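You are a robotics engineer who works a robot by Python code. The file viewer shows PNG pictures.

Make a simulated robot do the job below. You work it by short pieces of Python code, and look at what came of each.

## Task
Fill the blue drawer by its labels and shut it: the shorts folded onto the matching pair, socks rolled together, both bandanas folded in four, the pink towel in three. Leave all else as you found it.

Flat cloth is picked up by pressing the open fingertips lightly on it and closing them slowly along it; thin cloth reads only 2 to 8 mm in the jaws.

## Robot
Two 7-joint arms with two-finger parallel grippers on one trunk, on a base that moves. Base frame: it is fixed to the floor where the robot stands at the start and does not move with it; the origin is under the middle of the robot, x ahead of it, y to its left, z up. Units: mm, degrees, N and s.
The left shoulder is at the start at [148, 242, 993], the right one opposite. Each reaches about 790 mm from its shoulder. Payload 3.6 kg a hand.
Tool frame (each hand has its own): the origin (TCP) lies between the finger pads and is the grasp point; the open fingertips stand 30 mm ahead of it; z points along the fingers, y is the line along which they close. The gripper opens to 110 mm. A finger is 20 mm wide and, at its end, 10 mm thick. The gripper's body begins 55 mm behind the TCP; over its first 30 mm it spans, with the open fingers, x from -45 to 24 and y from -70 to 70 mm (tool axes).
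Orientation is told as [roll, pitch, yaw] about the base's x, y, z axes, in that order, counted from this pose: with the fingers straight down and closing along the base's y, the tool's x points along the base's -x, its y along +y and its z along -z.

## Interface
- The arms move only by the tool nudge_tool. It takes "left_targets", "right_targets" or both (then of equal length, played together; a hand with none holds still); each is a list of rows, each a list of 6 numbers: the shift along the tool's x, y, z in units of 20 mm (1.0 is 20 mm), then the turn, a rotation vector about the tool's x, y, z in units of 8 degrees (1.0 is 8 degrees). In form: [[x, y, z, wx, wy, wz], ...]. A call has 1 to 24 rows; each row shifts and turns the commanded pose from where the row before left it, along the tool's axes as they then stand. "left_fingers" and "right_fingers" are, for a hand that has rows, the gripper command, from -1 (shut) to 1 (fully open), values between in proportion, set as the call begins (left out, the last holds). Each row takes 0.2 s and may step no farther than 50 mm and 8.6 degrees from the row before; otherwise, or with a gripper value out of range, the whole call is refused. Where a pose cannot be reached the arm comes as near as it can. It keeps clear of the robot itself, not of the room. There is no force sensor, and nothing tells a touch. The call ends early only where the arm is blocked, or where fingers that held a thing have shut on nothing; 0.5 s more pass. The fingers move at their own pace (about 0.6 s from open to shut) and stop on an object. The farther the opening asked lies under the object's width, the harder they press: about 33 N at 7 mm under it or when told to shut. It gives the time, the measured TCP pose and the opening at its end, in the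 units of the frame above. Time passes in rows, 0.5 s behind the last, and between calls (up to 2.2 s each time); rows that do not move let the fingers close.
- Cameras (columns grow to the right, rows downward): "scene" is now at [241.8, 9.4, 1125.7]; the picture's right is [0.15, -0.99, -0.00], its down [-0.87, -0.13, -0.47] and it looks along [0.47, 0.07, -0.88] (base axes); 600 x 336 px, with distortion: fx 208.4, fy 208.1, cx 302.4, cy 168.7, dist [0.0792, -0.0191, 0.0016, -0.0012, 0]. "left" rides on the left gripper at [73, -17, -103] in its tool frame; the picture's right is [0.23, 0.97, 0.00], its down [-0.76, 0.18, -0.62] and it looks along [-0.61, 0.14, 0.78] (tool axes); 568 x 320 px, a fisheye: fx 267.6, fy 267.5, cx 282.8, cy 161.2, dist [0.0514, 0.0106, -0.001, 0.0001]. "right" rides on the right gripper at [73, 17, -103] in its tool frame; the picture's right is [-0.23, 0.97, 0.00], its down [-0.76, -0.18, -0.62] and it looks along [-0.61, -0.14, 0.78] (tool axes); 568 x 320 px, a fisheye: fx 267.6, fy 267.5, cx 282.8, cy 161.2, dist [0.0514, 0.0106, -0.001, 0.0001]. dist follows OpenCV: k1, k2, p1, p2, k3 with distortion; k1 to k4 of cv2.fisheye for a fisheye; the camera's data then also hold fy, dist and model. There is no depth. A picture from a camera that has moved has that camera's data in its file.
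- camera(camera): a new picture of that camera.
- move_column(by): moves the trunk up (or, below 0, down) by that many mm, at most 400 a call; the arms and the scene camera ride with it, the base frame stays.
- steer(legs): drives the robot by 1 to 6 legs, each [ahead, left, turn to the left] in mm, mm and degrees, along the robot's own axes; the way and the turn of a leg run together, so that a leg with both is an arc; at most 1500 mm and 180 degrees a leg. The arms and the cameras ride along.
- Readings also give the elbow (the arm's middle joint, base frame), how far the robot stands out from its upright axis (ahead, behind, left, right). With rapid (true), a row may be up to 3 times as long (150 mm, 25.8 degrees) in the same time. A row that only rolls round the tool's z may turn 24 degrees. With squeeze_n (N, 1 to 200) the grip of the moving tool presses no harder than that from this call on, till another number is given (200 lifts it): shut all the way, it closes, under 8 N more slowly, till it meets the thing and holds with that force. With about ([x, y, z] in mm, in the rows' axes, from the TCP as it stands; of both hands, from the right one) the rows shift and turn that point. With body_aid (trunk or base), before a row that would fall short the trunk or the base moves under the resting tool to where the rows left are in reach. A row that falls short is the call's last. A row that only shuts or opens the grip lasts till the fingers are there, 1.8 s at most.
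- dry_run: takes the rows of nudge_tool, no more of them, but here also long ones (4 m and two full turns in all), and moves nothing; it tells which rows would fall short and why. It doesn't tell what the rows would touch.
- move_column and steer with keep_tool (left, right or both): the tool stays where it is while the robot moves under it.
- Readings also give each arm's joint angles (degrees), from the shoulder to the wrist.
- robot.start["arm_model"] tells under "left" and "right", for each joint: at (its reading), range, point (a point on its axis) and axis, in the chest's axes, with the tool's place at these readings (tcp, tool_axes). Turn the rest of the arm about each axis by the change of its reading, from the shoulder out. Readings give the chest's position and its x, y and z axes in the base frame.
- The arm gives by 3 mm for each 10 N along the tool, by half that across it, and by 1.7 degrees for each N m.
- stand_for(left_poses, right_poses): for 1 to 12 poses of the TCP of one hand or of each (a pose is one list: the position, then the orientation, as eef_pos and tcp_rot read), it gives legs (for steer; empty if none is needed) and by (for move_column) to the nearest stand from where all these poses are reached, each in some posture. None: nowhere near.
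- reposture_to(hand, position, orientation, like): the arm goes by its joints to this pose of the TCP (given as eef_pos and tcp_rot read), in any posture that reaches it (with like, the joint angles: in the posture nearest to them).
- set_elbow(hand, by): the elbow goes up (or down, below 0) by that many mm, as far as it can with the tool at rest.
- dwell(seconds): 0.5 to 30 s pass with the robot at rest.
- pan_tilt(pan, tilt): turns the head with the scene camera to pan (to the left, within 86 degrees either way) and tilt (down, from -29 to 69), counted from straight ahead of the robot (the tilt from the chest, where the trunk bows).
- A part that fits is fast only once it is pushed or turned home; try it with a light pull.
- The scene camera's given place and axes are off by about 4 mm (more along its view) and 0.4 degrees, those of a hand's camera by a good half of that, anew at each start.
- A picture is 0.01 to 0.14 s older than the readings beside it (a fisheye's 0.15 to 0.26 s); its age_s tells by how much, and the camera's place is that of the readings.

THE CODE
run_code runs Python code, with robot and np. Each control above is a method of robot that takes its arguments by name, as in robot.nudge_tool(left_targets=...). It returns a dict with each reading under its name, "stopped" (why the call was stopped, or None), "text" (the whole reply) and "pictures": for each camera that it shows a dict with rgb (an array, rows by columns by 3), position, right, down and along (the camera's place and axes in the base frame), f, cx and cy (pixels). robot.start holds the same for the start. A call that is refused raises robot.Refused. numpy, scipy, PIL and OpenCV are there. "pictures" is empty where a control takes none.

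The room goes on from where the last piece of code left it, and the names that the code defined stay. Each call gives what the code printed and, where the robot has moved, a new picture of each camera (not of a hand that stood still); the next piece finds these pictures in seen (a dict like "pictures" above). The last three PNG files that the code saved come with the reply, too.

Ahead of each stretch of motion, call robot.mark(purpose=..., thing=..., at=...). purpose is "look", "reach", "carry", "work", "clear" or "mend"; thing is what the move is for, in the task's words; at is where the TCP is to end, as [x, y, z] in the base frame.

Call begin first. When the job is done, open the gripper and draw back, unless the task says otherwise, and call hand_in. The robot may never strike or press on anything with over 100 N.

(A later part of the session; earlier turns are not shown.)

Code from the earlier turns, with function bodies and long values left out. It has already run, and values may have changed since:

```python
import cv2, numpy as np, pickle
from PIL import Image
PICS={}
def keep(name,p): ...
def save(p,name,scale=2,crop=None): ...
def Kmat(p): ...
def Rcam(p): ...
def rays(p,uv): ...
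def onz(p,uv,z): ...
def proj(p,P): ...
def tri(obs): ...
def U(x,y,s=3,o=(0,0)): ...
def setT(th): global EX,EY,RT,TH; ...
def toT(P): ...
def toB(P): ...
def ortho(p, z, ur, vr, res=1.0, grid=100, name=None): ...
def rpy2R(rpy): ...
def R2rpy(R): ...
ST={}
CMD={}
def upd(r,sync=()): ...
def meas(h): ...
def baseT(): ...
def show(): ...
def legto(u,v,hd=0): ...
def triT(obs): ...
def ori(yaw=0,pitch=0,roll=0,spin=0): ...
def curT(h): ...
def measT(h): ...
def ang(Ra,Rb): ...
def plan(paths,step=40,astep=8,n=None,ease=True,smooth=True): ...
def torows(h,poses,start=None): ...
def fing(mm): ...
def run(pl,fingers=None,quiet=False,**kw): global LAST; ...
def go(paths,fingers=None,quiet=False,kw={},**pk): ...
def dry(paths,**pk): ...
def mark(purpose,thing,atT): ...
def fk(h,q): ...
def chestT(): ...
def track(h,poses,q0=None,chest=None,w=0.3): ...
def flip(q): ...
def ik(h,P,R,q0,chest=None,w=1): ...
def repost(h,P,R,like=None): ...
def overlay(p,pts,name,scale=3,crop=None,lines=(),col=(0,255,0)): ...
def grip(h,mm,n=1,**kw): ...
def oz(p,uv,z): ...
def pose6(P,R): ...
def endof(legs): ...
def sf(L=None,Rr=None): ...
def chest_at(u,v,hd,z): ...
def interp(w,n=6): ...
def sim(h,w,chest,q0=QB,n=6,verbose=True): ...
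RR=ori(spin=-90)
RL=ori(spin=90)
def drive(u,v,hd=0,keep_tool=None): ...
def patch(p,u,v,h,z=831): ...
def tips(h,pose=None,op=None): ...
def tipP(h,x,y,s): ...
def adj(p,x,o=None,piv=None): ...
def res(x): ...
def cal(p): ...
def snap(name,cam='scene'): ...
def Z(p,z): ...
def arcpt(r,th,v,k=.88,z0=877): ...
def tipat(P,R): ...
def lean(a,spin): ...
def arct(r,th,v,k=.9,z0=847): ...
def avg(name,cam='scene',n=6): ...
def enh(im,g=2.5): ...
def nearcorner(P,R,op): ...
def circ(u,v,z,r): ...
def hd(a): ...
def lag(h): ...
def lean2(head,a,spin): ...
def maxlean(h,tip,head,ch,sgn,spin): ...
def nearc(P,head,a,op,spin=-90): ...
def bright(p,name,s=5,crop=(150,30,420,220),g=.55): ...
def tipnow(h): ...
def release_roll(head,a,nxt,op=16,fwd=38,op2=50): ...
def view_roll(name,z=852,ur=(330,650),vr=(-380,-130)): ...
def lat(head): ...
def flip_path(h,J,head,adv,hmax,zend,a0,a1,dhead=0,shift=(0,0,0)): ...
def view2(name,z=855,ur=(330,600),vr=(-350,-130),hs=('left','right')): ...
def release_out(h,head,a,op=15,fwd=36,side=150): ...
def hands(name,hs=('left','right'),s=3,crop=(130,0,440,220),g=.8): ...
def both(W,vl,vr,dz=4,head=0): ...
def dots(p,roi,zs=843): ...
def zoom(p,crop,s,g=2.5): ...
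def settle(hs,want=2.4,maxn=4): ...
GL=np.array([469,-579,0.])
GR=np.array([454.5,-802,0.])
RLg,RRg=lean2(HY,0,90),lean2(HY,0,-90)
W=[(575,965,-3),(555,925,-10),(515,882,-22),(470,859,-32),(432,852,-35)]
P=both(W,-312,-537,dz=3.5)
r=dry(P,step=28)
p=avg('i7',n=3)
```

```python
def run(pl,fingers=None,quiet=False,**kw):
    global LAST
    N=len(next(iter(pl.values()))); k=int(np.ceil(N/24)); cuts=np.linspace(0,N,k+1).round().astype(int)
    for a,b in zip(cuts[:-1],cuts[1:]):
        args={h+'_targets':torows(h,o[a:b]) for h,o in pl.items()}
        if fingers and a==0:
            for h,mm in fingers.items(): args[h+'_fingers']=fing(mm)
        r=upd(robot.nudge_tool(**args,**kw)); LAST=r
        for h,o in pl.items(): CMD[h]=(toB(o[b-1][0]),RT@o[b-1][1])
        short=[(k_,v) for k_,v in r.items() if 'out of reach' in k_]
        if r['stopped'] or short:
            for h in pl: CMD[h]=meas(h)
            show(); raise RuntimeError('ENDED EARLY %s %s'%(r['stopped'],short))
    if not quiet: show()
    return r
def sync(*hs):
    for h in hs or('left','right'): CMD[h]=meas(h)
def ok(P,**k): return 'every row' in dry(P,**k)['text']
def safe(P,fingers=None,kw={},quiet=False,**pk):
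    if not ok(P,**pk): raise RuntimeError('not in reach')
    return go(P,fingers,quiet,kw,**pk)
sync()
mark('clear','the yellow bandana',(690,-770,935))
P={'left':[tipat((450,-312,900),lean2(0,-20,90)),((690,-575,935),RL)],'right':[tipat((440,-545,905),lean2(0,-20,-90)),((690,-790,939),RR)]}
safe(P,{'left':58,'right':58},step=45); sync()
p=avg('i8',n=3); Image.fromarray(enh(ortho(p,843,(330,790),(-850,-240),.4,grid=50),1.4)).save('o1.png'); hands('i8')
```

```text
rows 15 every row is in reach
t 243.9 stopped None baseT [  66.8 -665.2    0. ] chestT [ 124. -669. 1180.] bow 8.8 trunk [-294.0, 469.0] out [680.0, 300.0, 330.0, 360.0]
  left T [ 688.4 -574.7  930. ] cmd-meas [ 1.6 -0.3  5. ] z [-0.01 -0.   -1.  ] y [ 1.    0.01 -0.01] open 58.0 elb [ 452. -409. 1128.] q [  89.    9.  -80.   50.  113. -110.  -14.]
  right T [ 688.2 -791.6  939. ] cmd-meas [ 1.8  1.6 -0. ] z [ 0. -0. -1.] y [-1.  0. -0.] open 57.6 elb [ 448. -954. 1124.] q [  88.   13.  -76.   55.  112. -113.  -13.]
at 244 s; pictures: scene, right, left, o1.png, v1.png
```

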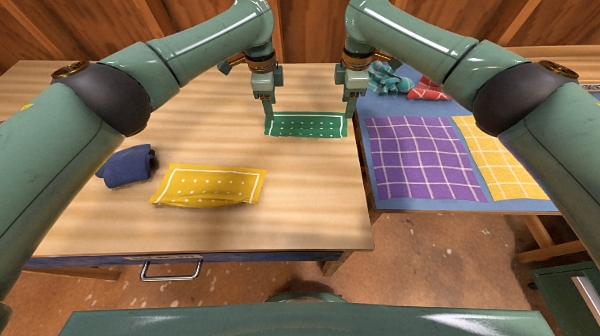

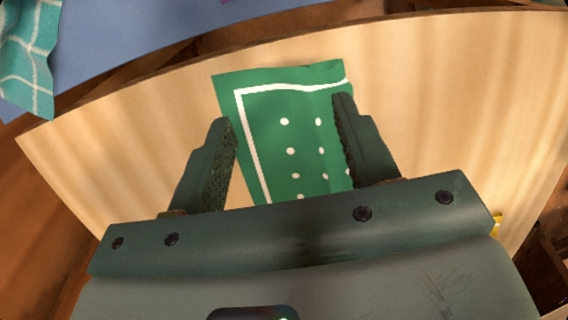

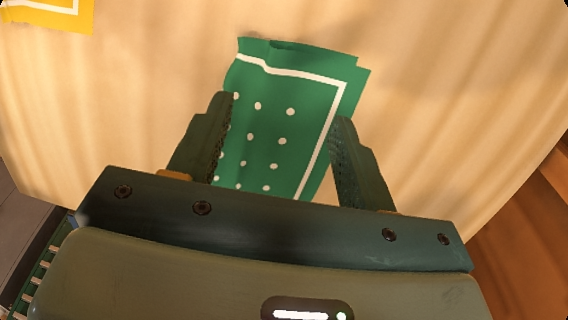

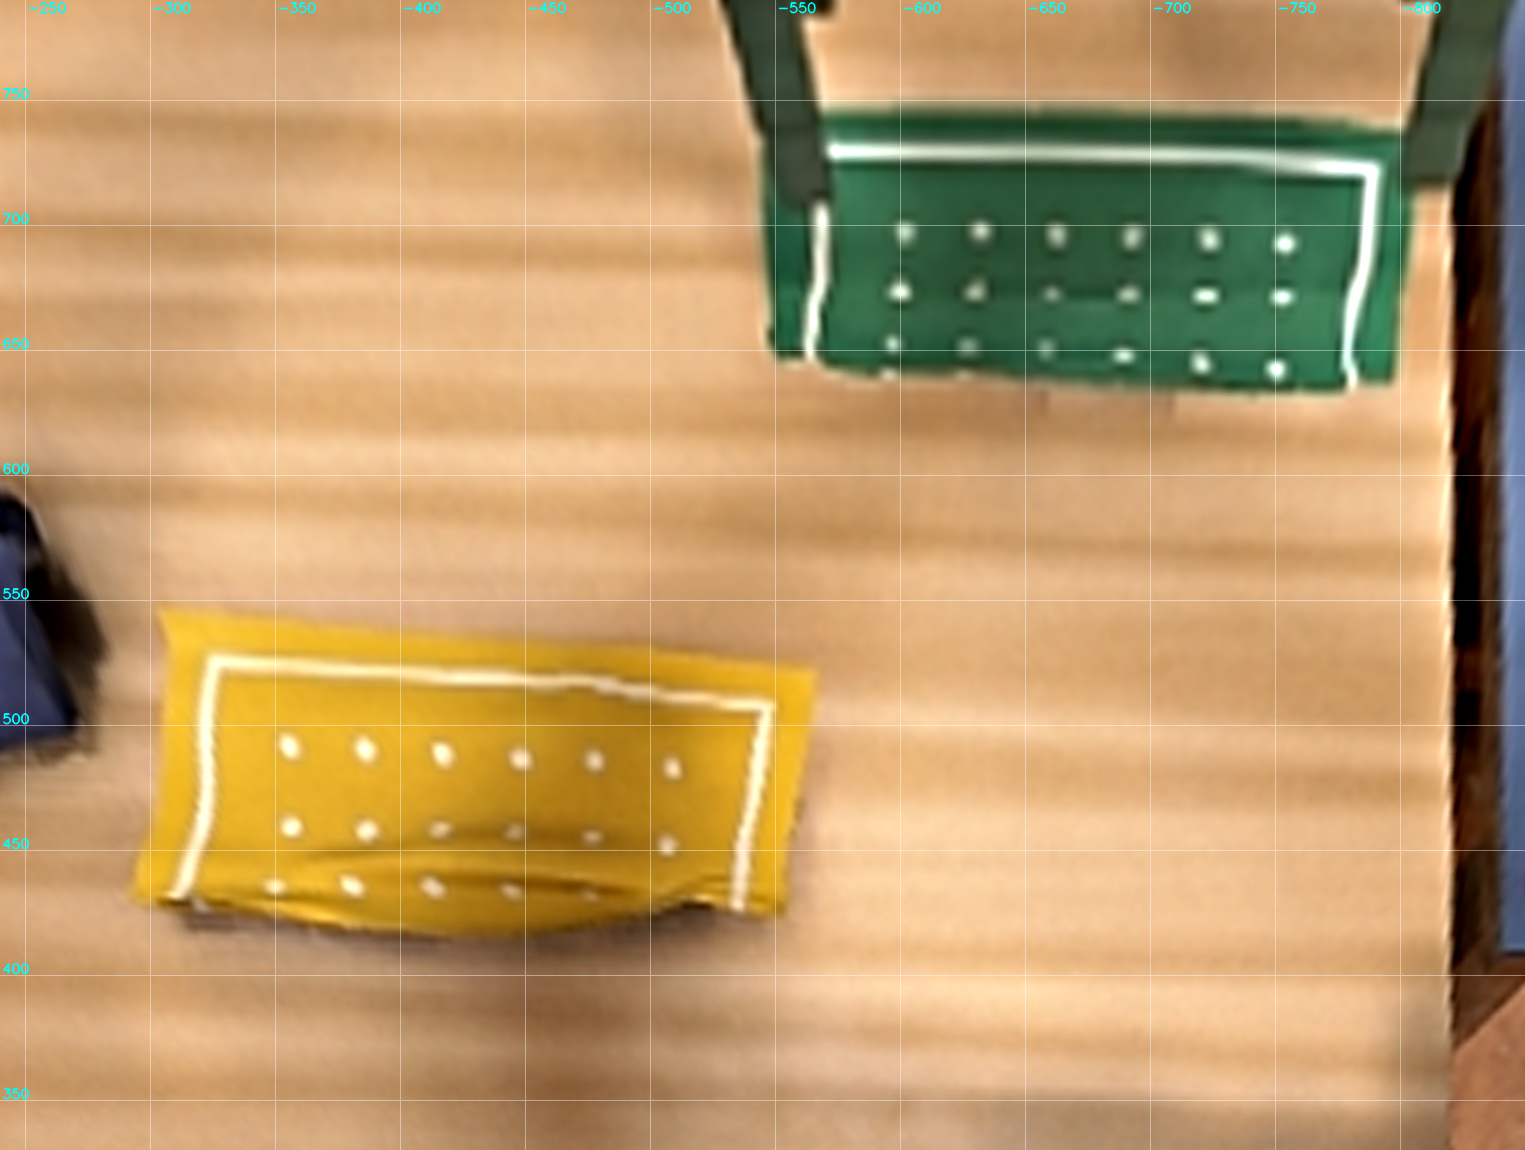

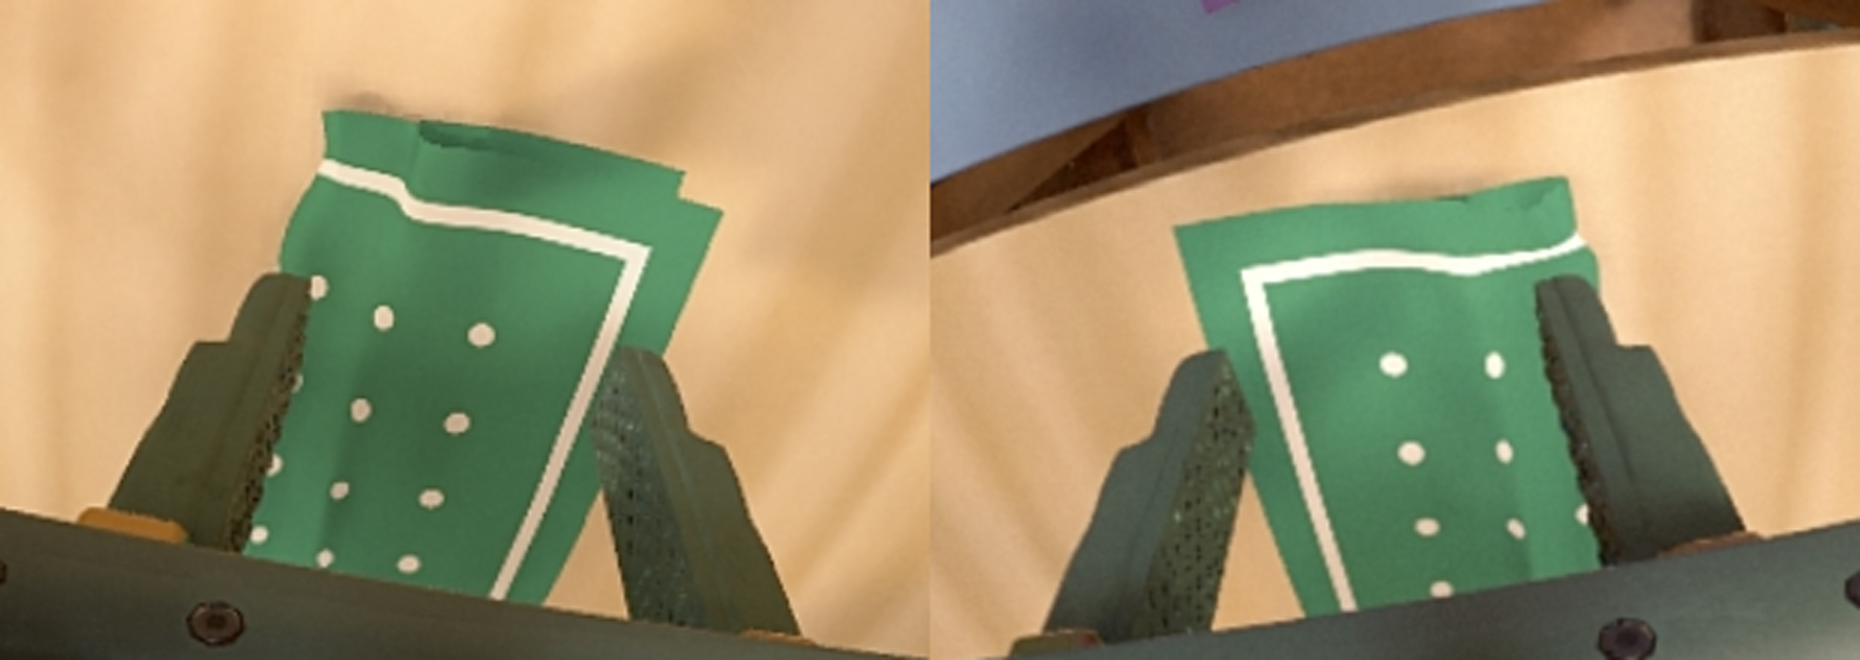

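```python
GL=np.array([686,-590,0.]); GR=np.array([680,-762,0.]); D=np.array([-235,-18,0.])
mark('work','the green bandana',Z(GR+D,873))
safe({'left':[(Z(GL,890),RL),(Z(GL,868),RL)],'right':[(Z(GR,894),RR),(Z(GR,872),RR)]},{'left':52,'right':52},step=22,quiet=True); settle(('left','right'))
grip(('left','right'),72,n=2,quiet=True)
p=avg('i9',n=2); a=enh(ortho(p,843,(560,790),(-850,-500),.4,grid=50),1.4)
zl,zr=curT('left')[0][2],curT('right')[0][2]
safe({'left':[(Z(GL+D,zl+.5),RL)],'right':[(Z(GR+D,zr),RR)]},step=22)
p=avg('i10',n=2); b=enh(ortho(p,843,(340,570),(-850,-500),.4,grid=50),1.4); Image.fromarray(np.concatenate([a,b],1)).save('o1.png'); hands('i10')
```

```text
rows 5 every row is in reach
lag {'left': 2.5, 'right': 2.2} z {'left': 870.5, 'right': 874.2}
rows 12 every row is in reach
t 249.2 stopped None baseT [  66.8 -665.1    0. ] chestT [ 123. -669. 1181.] bow 8.8 trunk [-294.0, 469.0] out [440.0, 300.0, 410.0, 450.0]
  left T [ 451.1 -607.2  870.1] cmd-meas [-0.1 -0.8 -1.6] z [ 0.01 -0.   -1.  ] y [ 1.   -0.01  0.01] open 72.0 elb [ 424. -320. 1091.] q [  82.   26.  -95.  114.  103. -103.   32.]
  right T [ 444.1 -778.5  874.7] cmd-meas [ 0.9 -1.5 -2.7] z [ 0.  0. -1.] y [-1.  0. -0.] open 71.6 elb [  396. -1064.  1080.] q [  78.   35.  -89.  121.  104. -108.   31.]
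at 250 s; pictures: scene, right, left, o1.png, v1.png
```

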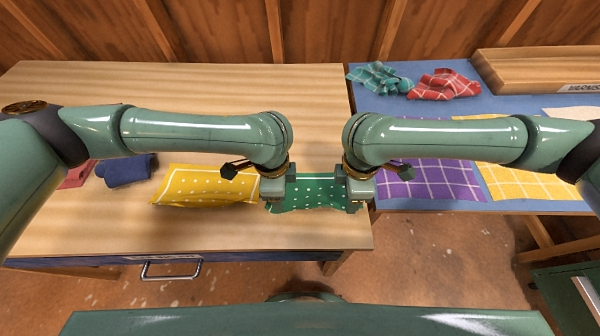

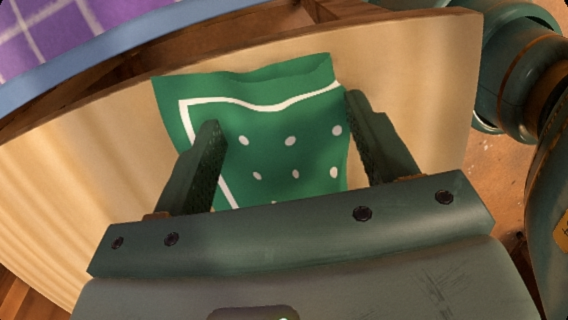

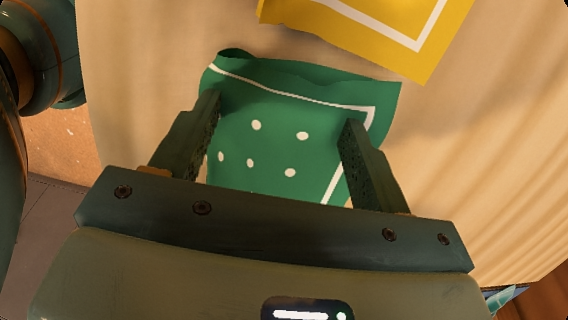

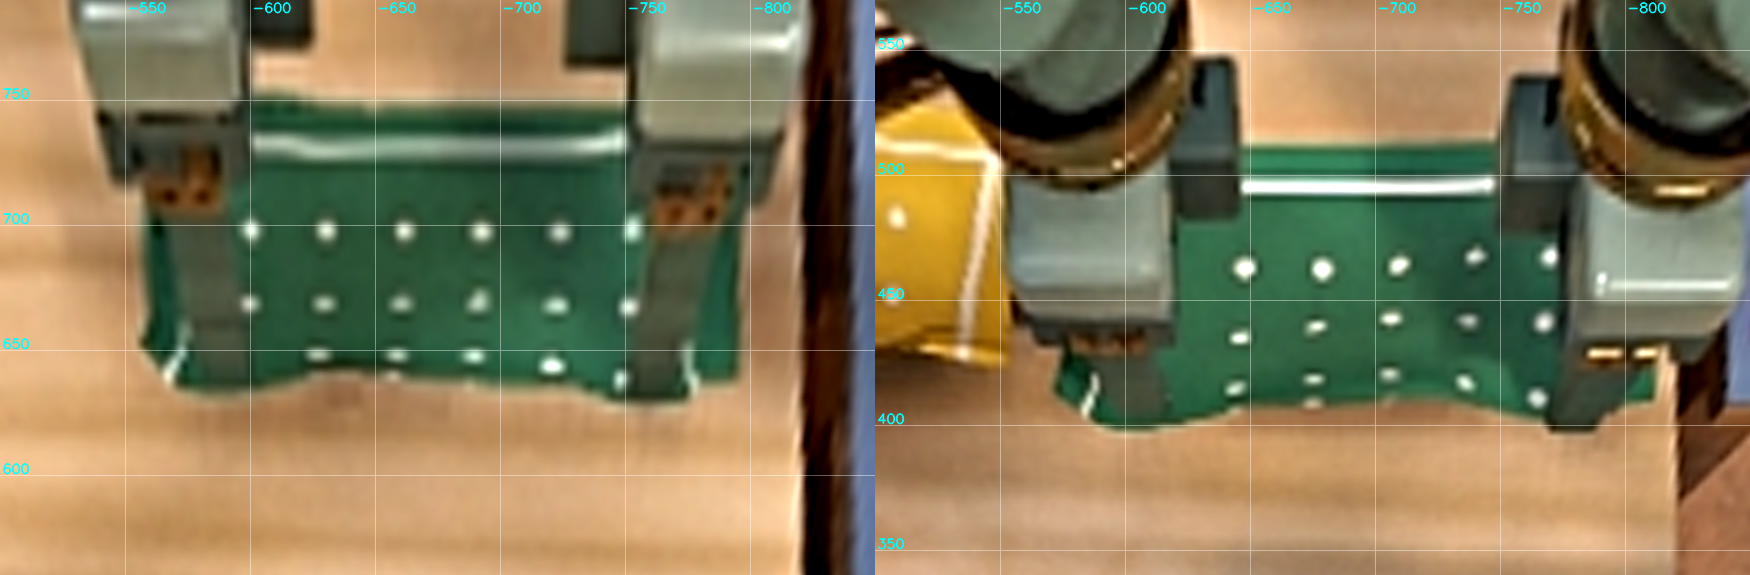

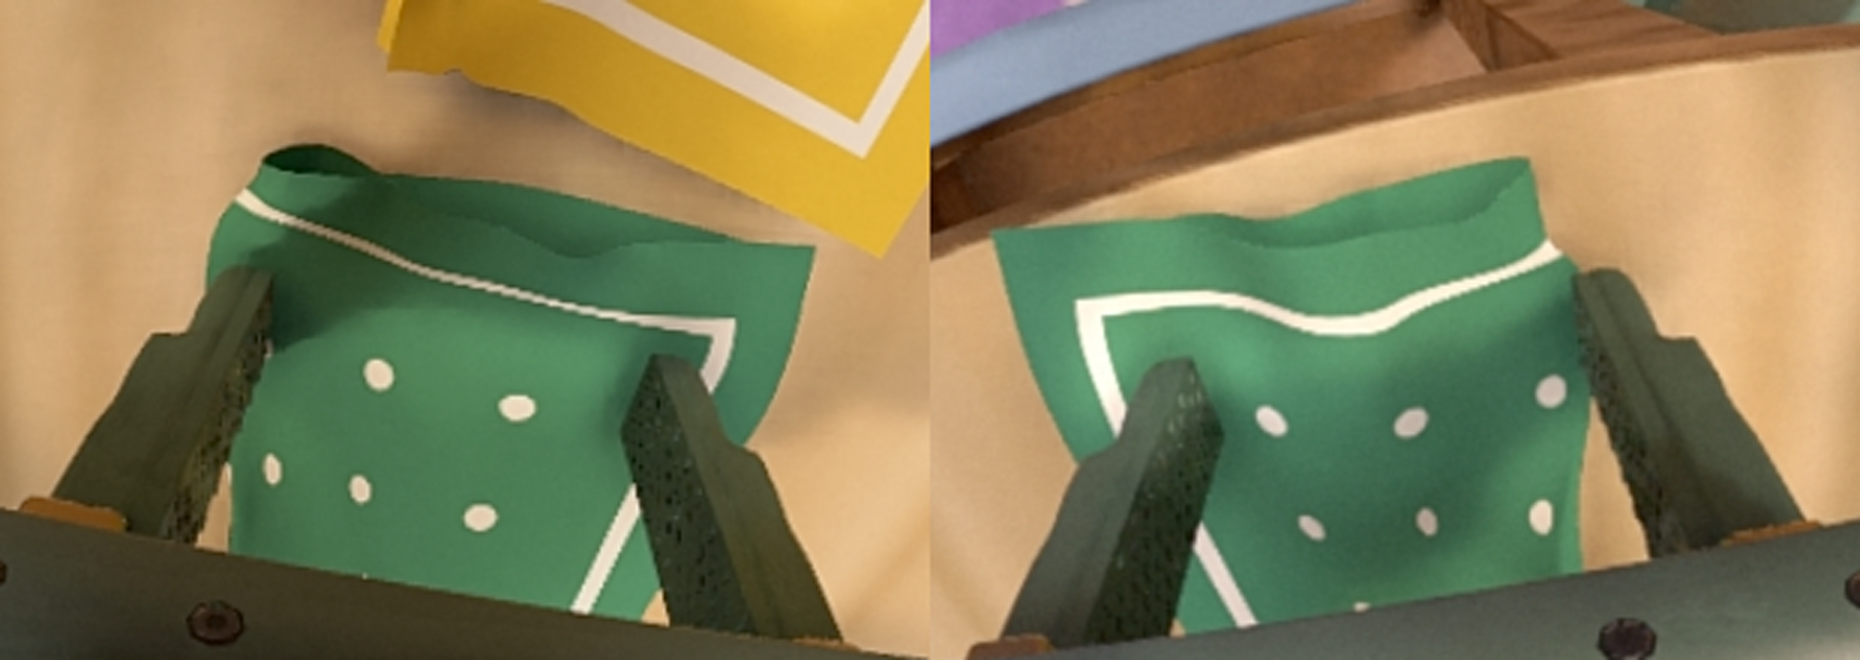

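```python
a,b=curT('left')[0],curT('right')[0]
mark('clear','the green bandana',(470,-850,950))
safe({'left':[(Z(a,900),RL),((470,-545,950),RL)],'right':[(Z(b,904),RR),((470,-850,954),RR)]},step=35,quiet=True)
p=avg('i11',n=4); Image.fromarray(enh(ortho(p,843,(370,570),(-850,-280),.35,grid=50),1.4)).save('o1.png'); hands('i11',s=3)
```

```text
rows 5 every row is in reach
at 251 s; pictures: scene, right, left, o1.png, v1.png
```

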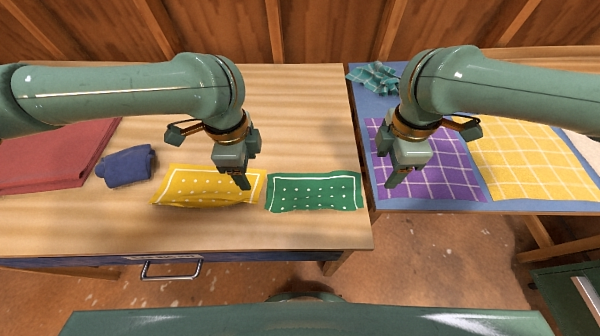

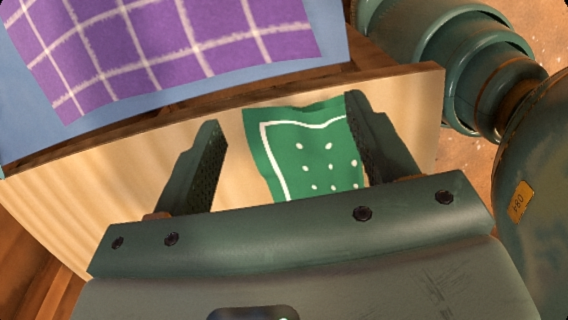

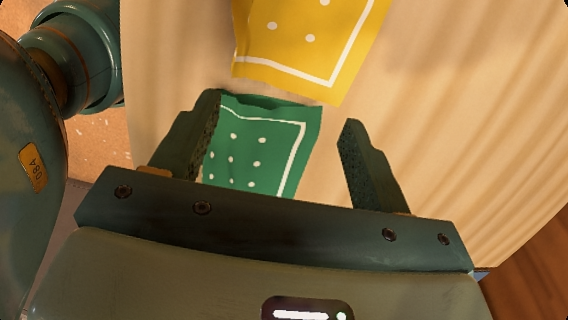

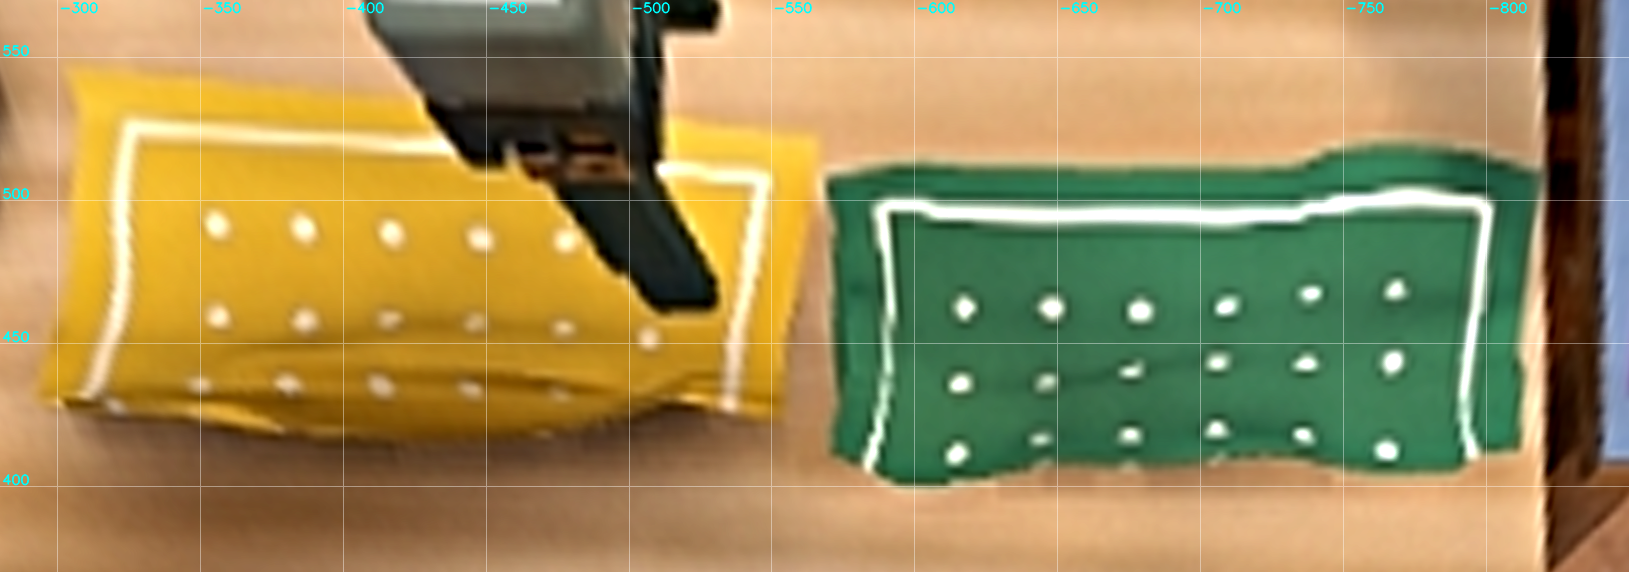

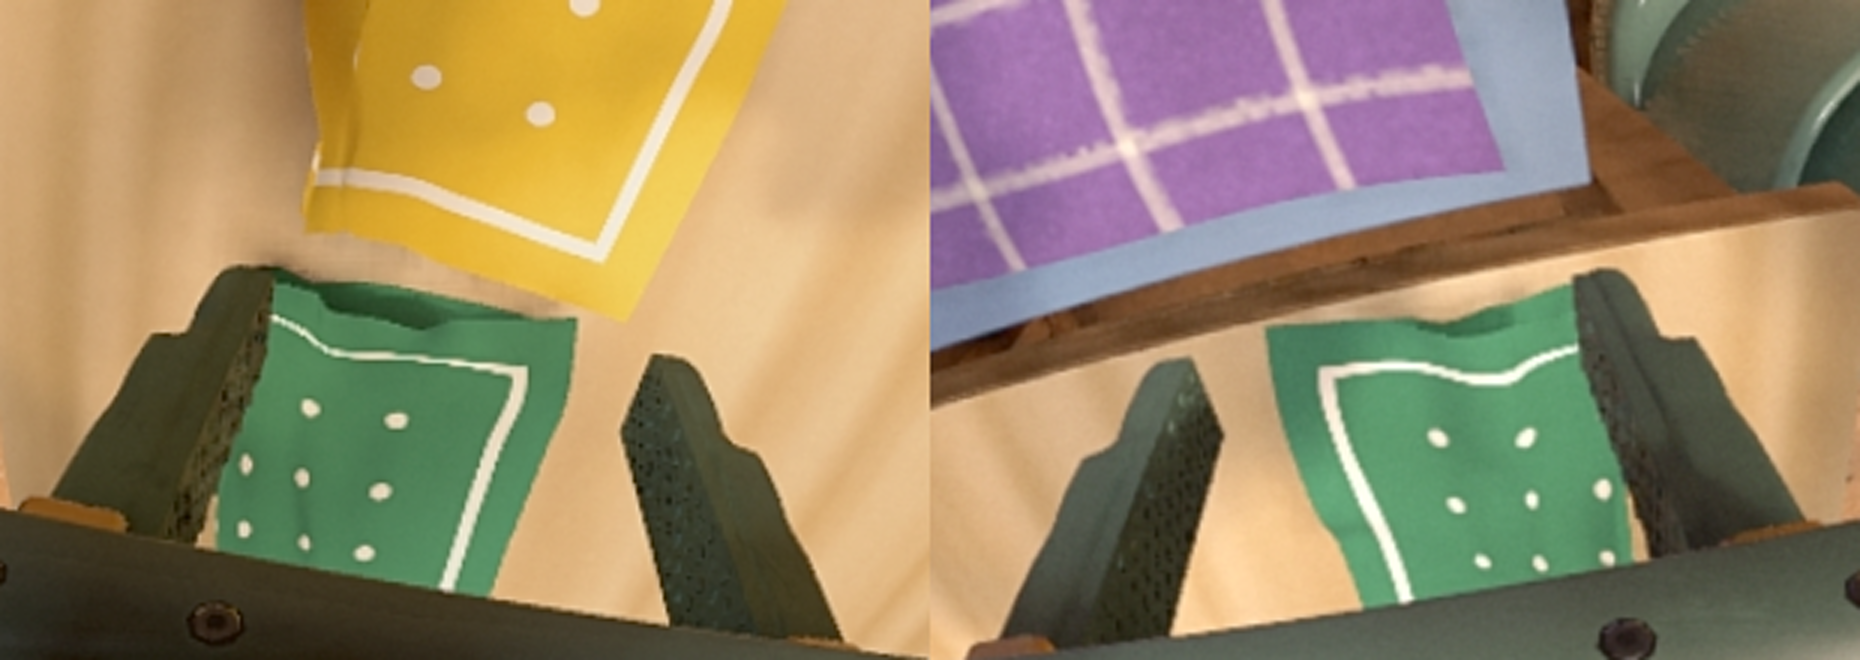

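```python
import inspect
show()
p=avg('s100','scene',4)
save(p,'s100',2)
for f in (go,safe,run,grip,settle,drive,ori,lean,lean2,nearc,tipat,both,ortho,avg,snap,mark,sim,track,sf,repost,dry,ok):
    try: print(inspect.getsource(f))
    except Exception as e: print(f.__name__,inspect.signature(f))
```

```text
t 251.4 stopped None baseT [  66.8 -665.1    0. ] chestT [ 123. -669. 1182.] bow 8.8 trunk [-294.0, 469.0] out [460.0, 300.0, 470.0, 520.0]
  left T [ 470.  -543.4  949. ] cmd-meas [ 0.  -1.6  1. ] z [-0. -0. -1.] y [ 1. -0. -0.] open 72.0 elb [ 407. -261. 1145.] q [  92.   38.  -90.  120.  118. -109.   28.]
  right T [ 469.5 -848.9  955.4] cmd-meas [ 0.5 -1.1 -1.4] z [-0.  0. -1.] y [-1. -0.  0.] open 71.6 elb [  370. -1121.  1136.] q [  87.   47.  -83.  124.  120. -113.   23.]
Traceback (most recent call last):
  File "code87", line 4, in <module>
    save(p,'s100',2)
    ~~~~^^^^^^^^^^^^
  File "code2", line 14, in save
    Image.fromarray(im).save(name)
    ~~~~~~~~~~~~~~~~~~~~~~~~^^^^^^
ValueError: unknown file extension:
at 251 s; pictures: none, as the robot has not moved
```

```python
save(p,'s100.png',2)
```

```text
at 251 s; pictures: s100.png
```

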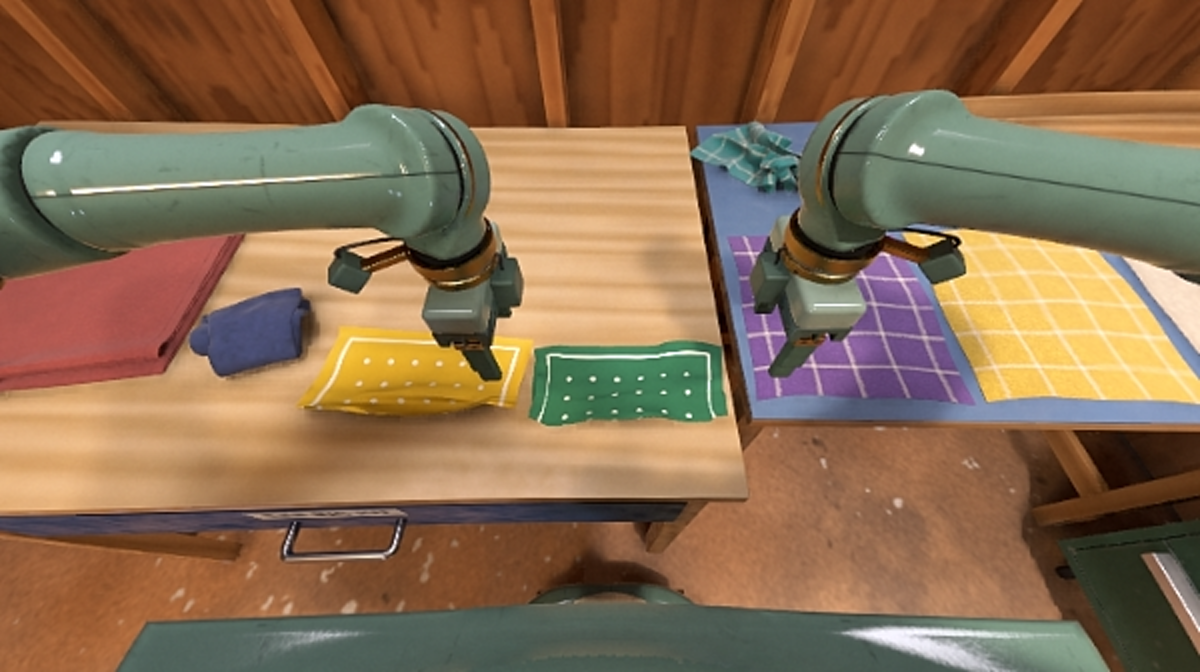

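```python
for k in ['s0_scene','a1','a2','b1','b2','b3','c1','c2','d0','d1']:
    p=PICS[k]; print(k,toT(p['position']).round(0),(RT.T@np.array(p['along'])).round(2))
ims=[PICS[k]['rgb'] for k in ['a1','a2','b1','b2','b3','c1','c2','d0']]
save(np.concatenate([np.concatenate(ims[i:i+2],1) for i in range(0,8,2)],0),'m.png',1)
```

```text
s0_scene [ 230.  -75. 1126.] [ 0.46 -0.1  -0.88]
a1 [ 217. -135. 1163.] [ 0.47 -0.67 -0.57]
a2 [ 144. -141. 1148.] [-0.2  -0.68 -0.71]
b1 [ -86. -237. 1158.] [ 0.78 -0.12 -0.62]
b2 [-191. -236. 1367.] [ 0.78 -0.12 -0.62]
b3 [-190. -236. 1367.] [ 0.78 -0.12 -0.62]
c1 [-201. -240. 1346.] [ 0.6  -0.13 -0.79]
c2 [-201. -240. 1347.] [ 0.6  -0.13 -0.79]
d0 [-202. -240. 1346.] [ 0.6  -0.13 -0.79]
d1 [  35.  234. 1351.] [ 0.67 -0.06 -0.74]
at 251 s; pictures: m.png
```

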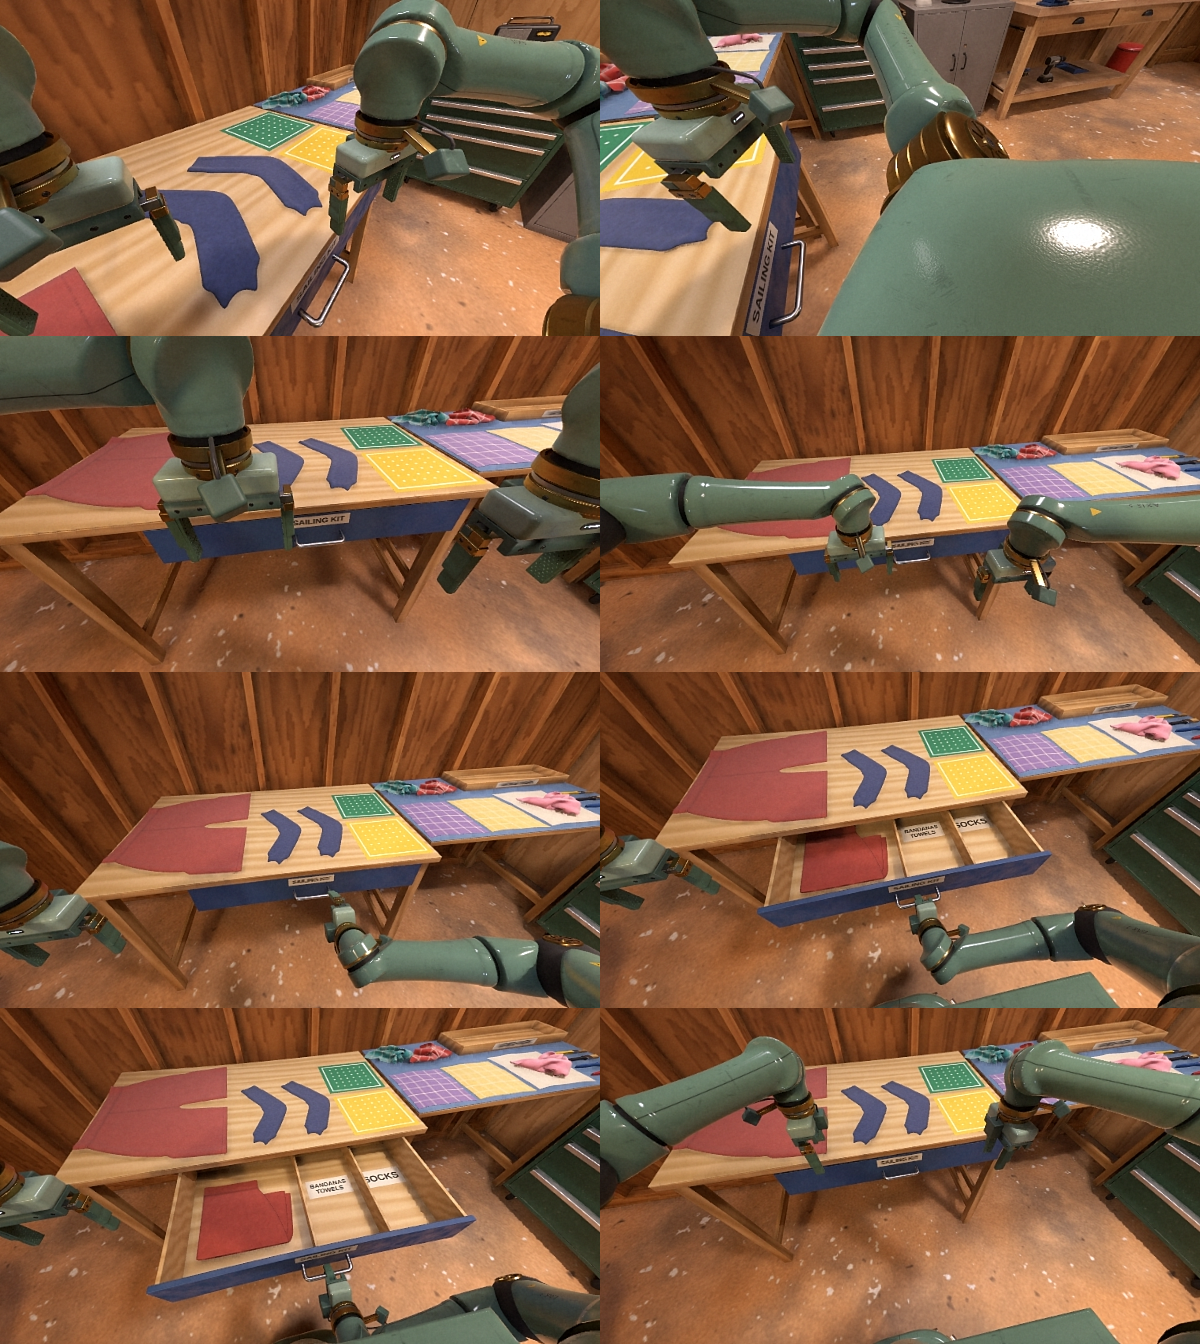

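```python
save(PICS['c2'],'m.png',4,crop=(130,110,490,310))
ortho(PICS['c2'],695,(-60,520),(-800,120),.8,grid=50,name='o1.png')
save(PICS['c1'],'m2.png',6,crop=(420,0,600,110))
```

```text
at 251 s; pictures: m.png, o1.png, m2.png
```

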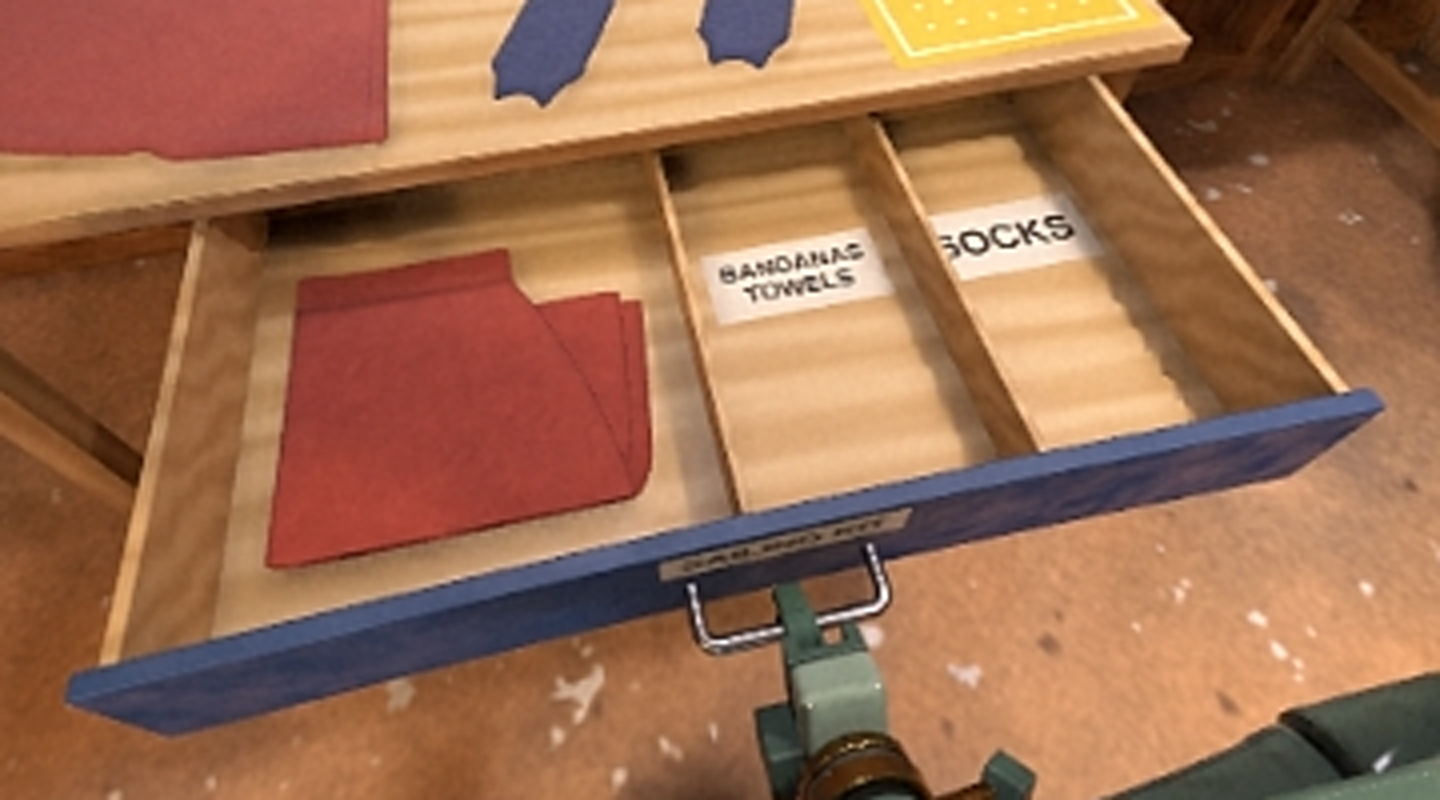

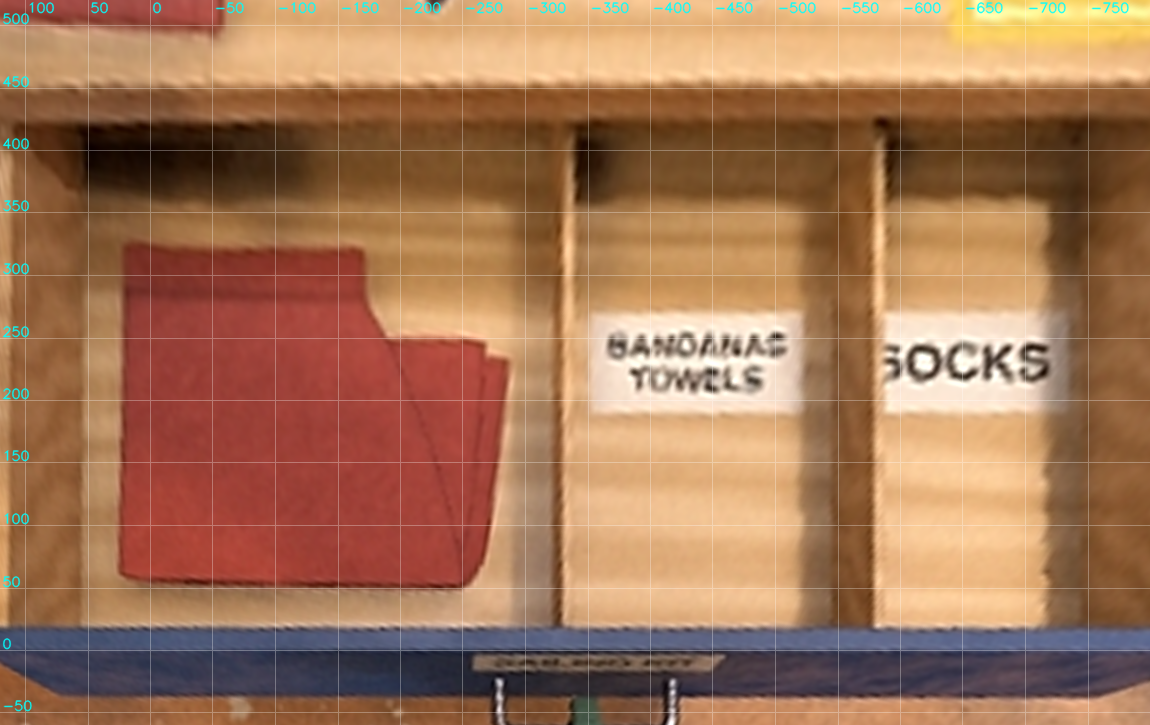

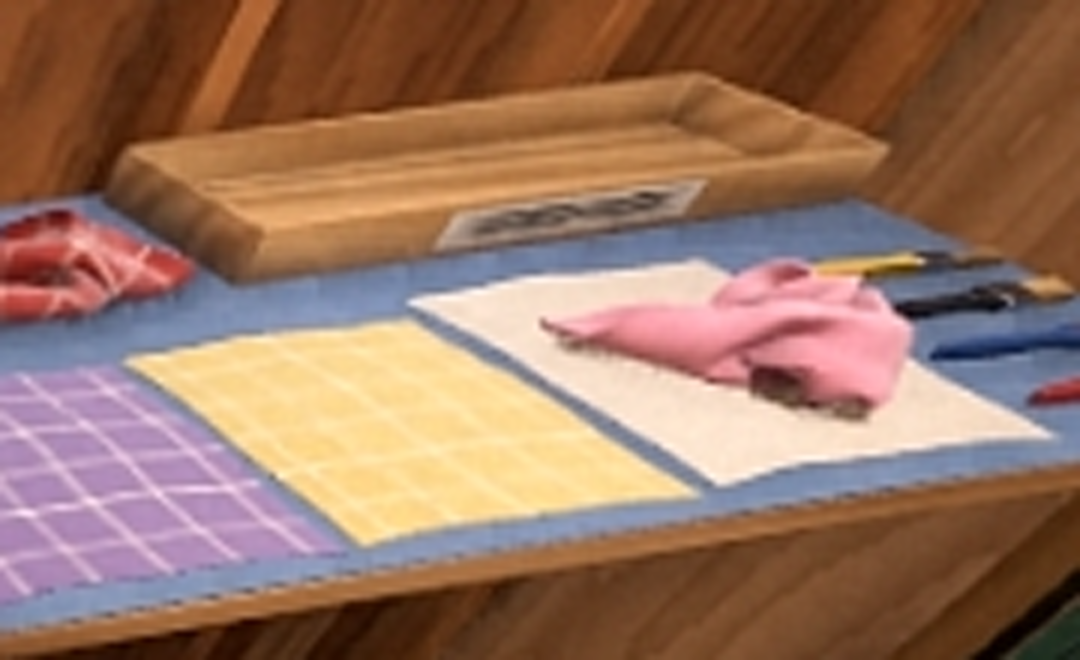

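```python
Rh=ori(0,-55,0,-90)
ch=chest_at(-385,-160,0,1181)
o=sim('right',[((18,-345,955),RR),((170,-336,830),ori(0,-45,0,-90)),((248,-336,766),Rh),((281,-336,743),Rh),((-110,-336,743),Rh)],ch,q0=ST['right_joint angles'])
mark('reach','blue drawer',(281,-336,743))
drive(-385,-160,0)
p=avg('j1',n=3); overlay(p,[(287,-400,735),(287,-271,735),(287,-336,735)],'m.png',2)
```

```text
right [  95.   49.  -92.  125.  118. -106.   20.] err 0.0 0.0 elb [ -80. -617. 1159.]
    right [ 65.  41. -88. 106.  36. -78.  15.] err 0.0 0.0 elb [ -94. -584. 1038.]
    right [ 58.  29. -84.  77.  11. -56.  12.] err 0.0 0.0 elb [ -88. -529.  994.]
    right [ 58.  22. -81.  62.   7. -45.   7.] err 0.0 0.0 elb [ -79. -493.  983.]
    right [  9.  47. -81. 124. -23. -92.  34.] err 0.0 0.0 elb [-303. -608.  943.]
t 256.1 stopped None baseT [-384.5 -162.2    0. ] chestT [-327. -163. 1182.] bow 8.8 trunk [-295.0, 468.0] out [460.0, 290.0, 470.0, 510.0]
  left T [ 18.1 -36.1 949.5] cmd-meas [0. 0. 0.] z [-0.  0. -1.] y [ 1. -0. -0.] open 72.0 elb [ -46.  246. 1146.] q [  92.   38.  -90.  121.  118. -109.   28.]
  right T [  19.5 -341.   955.6] cmd-meas [0. 0. 0.] z [-0. -0. -1.] y [-1. -0.  0.] open 71.6 elb [ -78. -614. 1136.] q [  87.   47.  -83.  124.  120. -113.   23.]
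at 256 s; pictures: scene, right, left, m.png
```

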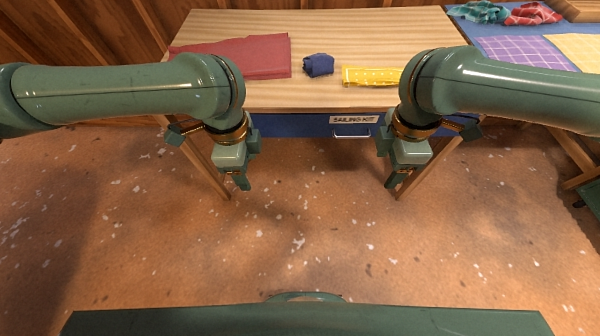

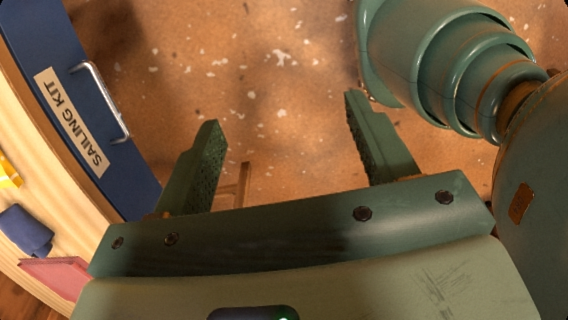

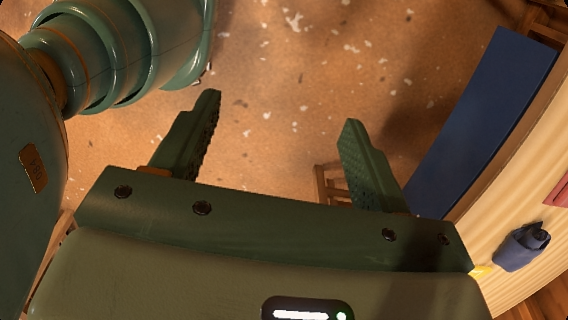

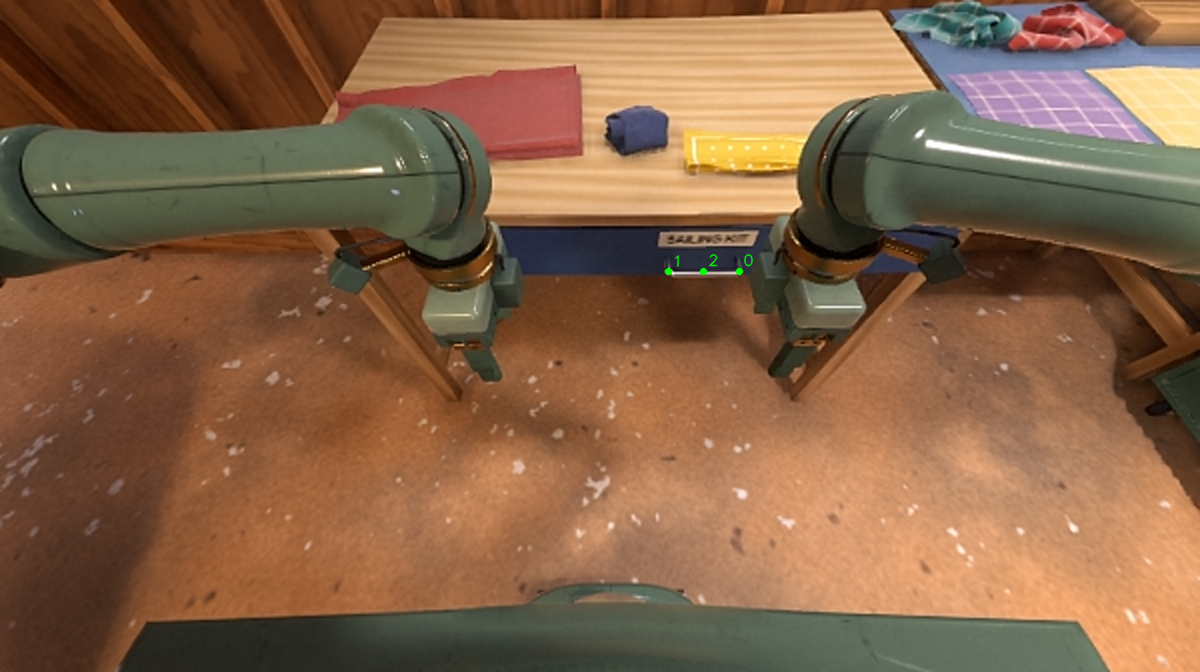

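```python
H=np.array([281,-336,743.])
safe({'right':[((165,-337,850),ori(0,-40,0,-90)),(H-55*Rh[:,2],Rh)]},{'right':42})
r=snap('j2_r','right'); overlay(r,[(287,-400,735),(287,-271,735),(287,-336,735)],'m.png',2)
```

```text
rows 9 every row is in reach
t 258.5 stopped None baseT [-384.5 -162.2    0. ] chestT [-327. -163. 1182.] bow 8.8 trunk [-295.0, 468.0] out [660.0, 290.0, 470.0, 440.0]
  left T [ 18.3 -36.5 949.4] cmd-meas [-0.2  0.4  0.1] z [-0.  0. -1.] y [ 1. -0. -0.] open 72.0 elb [ -46.  246. 1146.] q [  92.   38.  -90.  121.  118. -109.   28.]
  right T [ 236.  -336.3  774.2] cmd-meas [-0.1  0.3  0.3] z [ 0.82 -0.   -0.58] y [-0.58  0.   -0.82] open 41.8 elb [ -93. -540.  994.] q [ 57.  31. -83.  82.  12. -59.  13.]
at 258 s; pictures: scene, right, m.png
```

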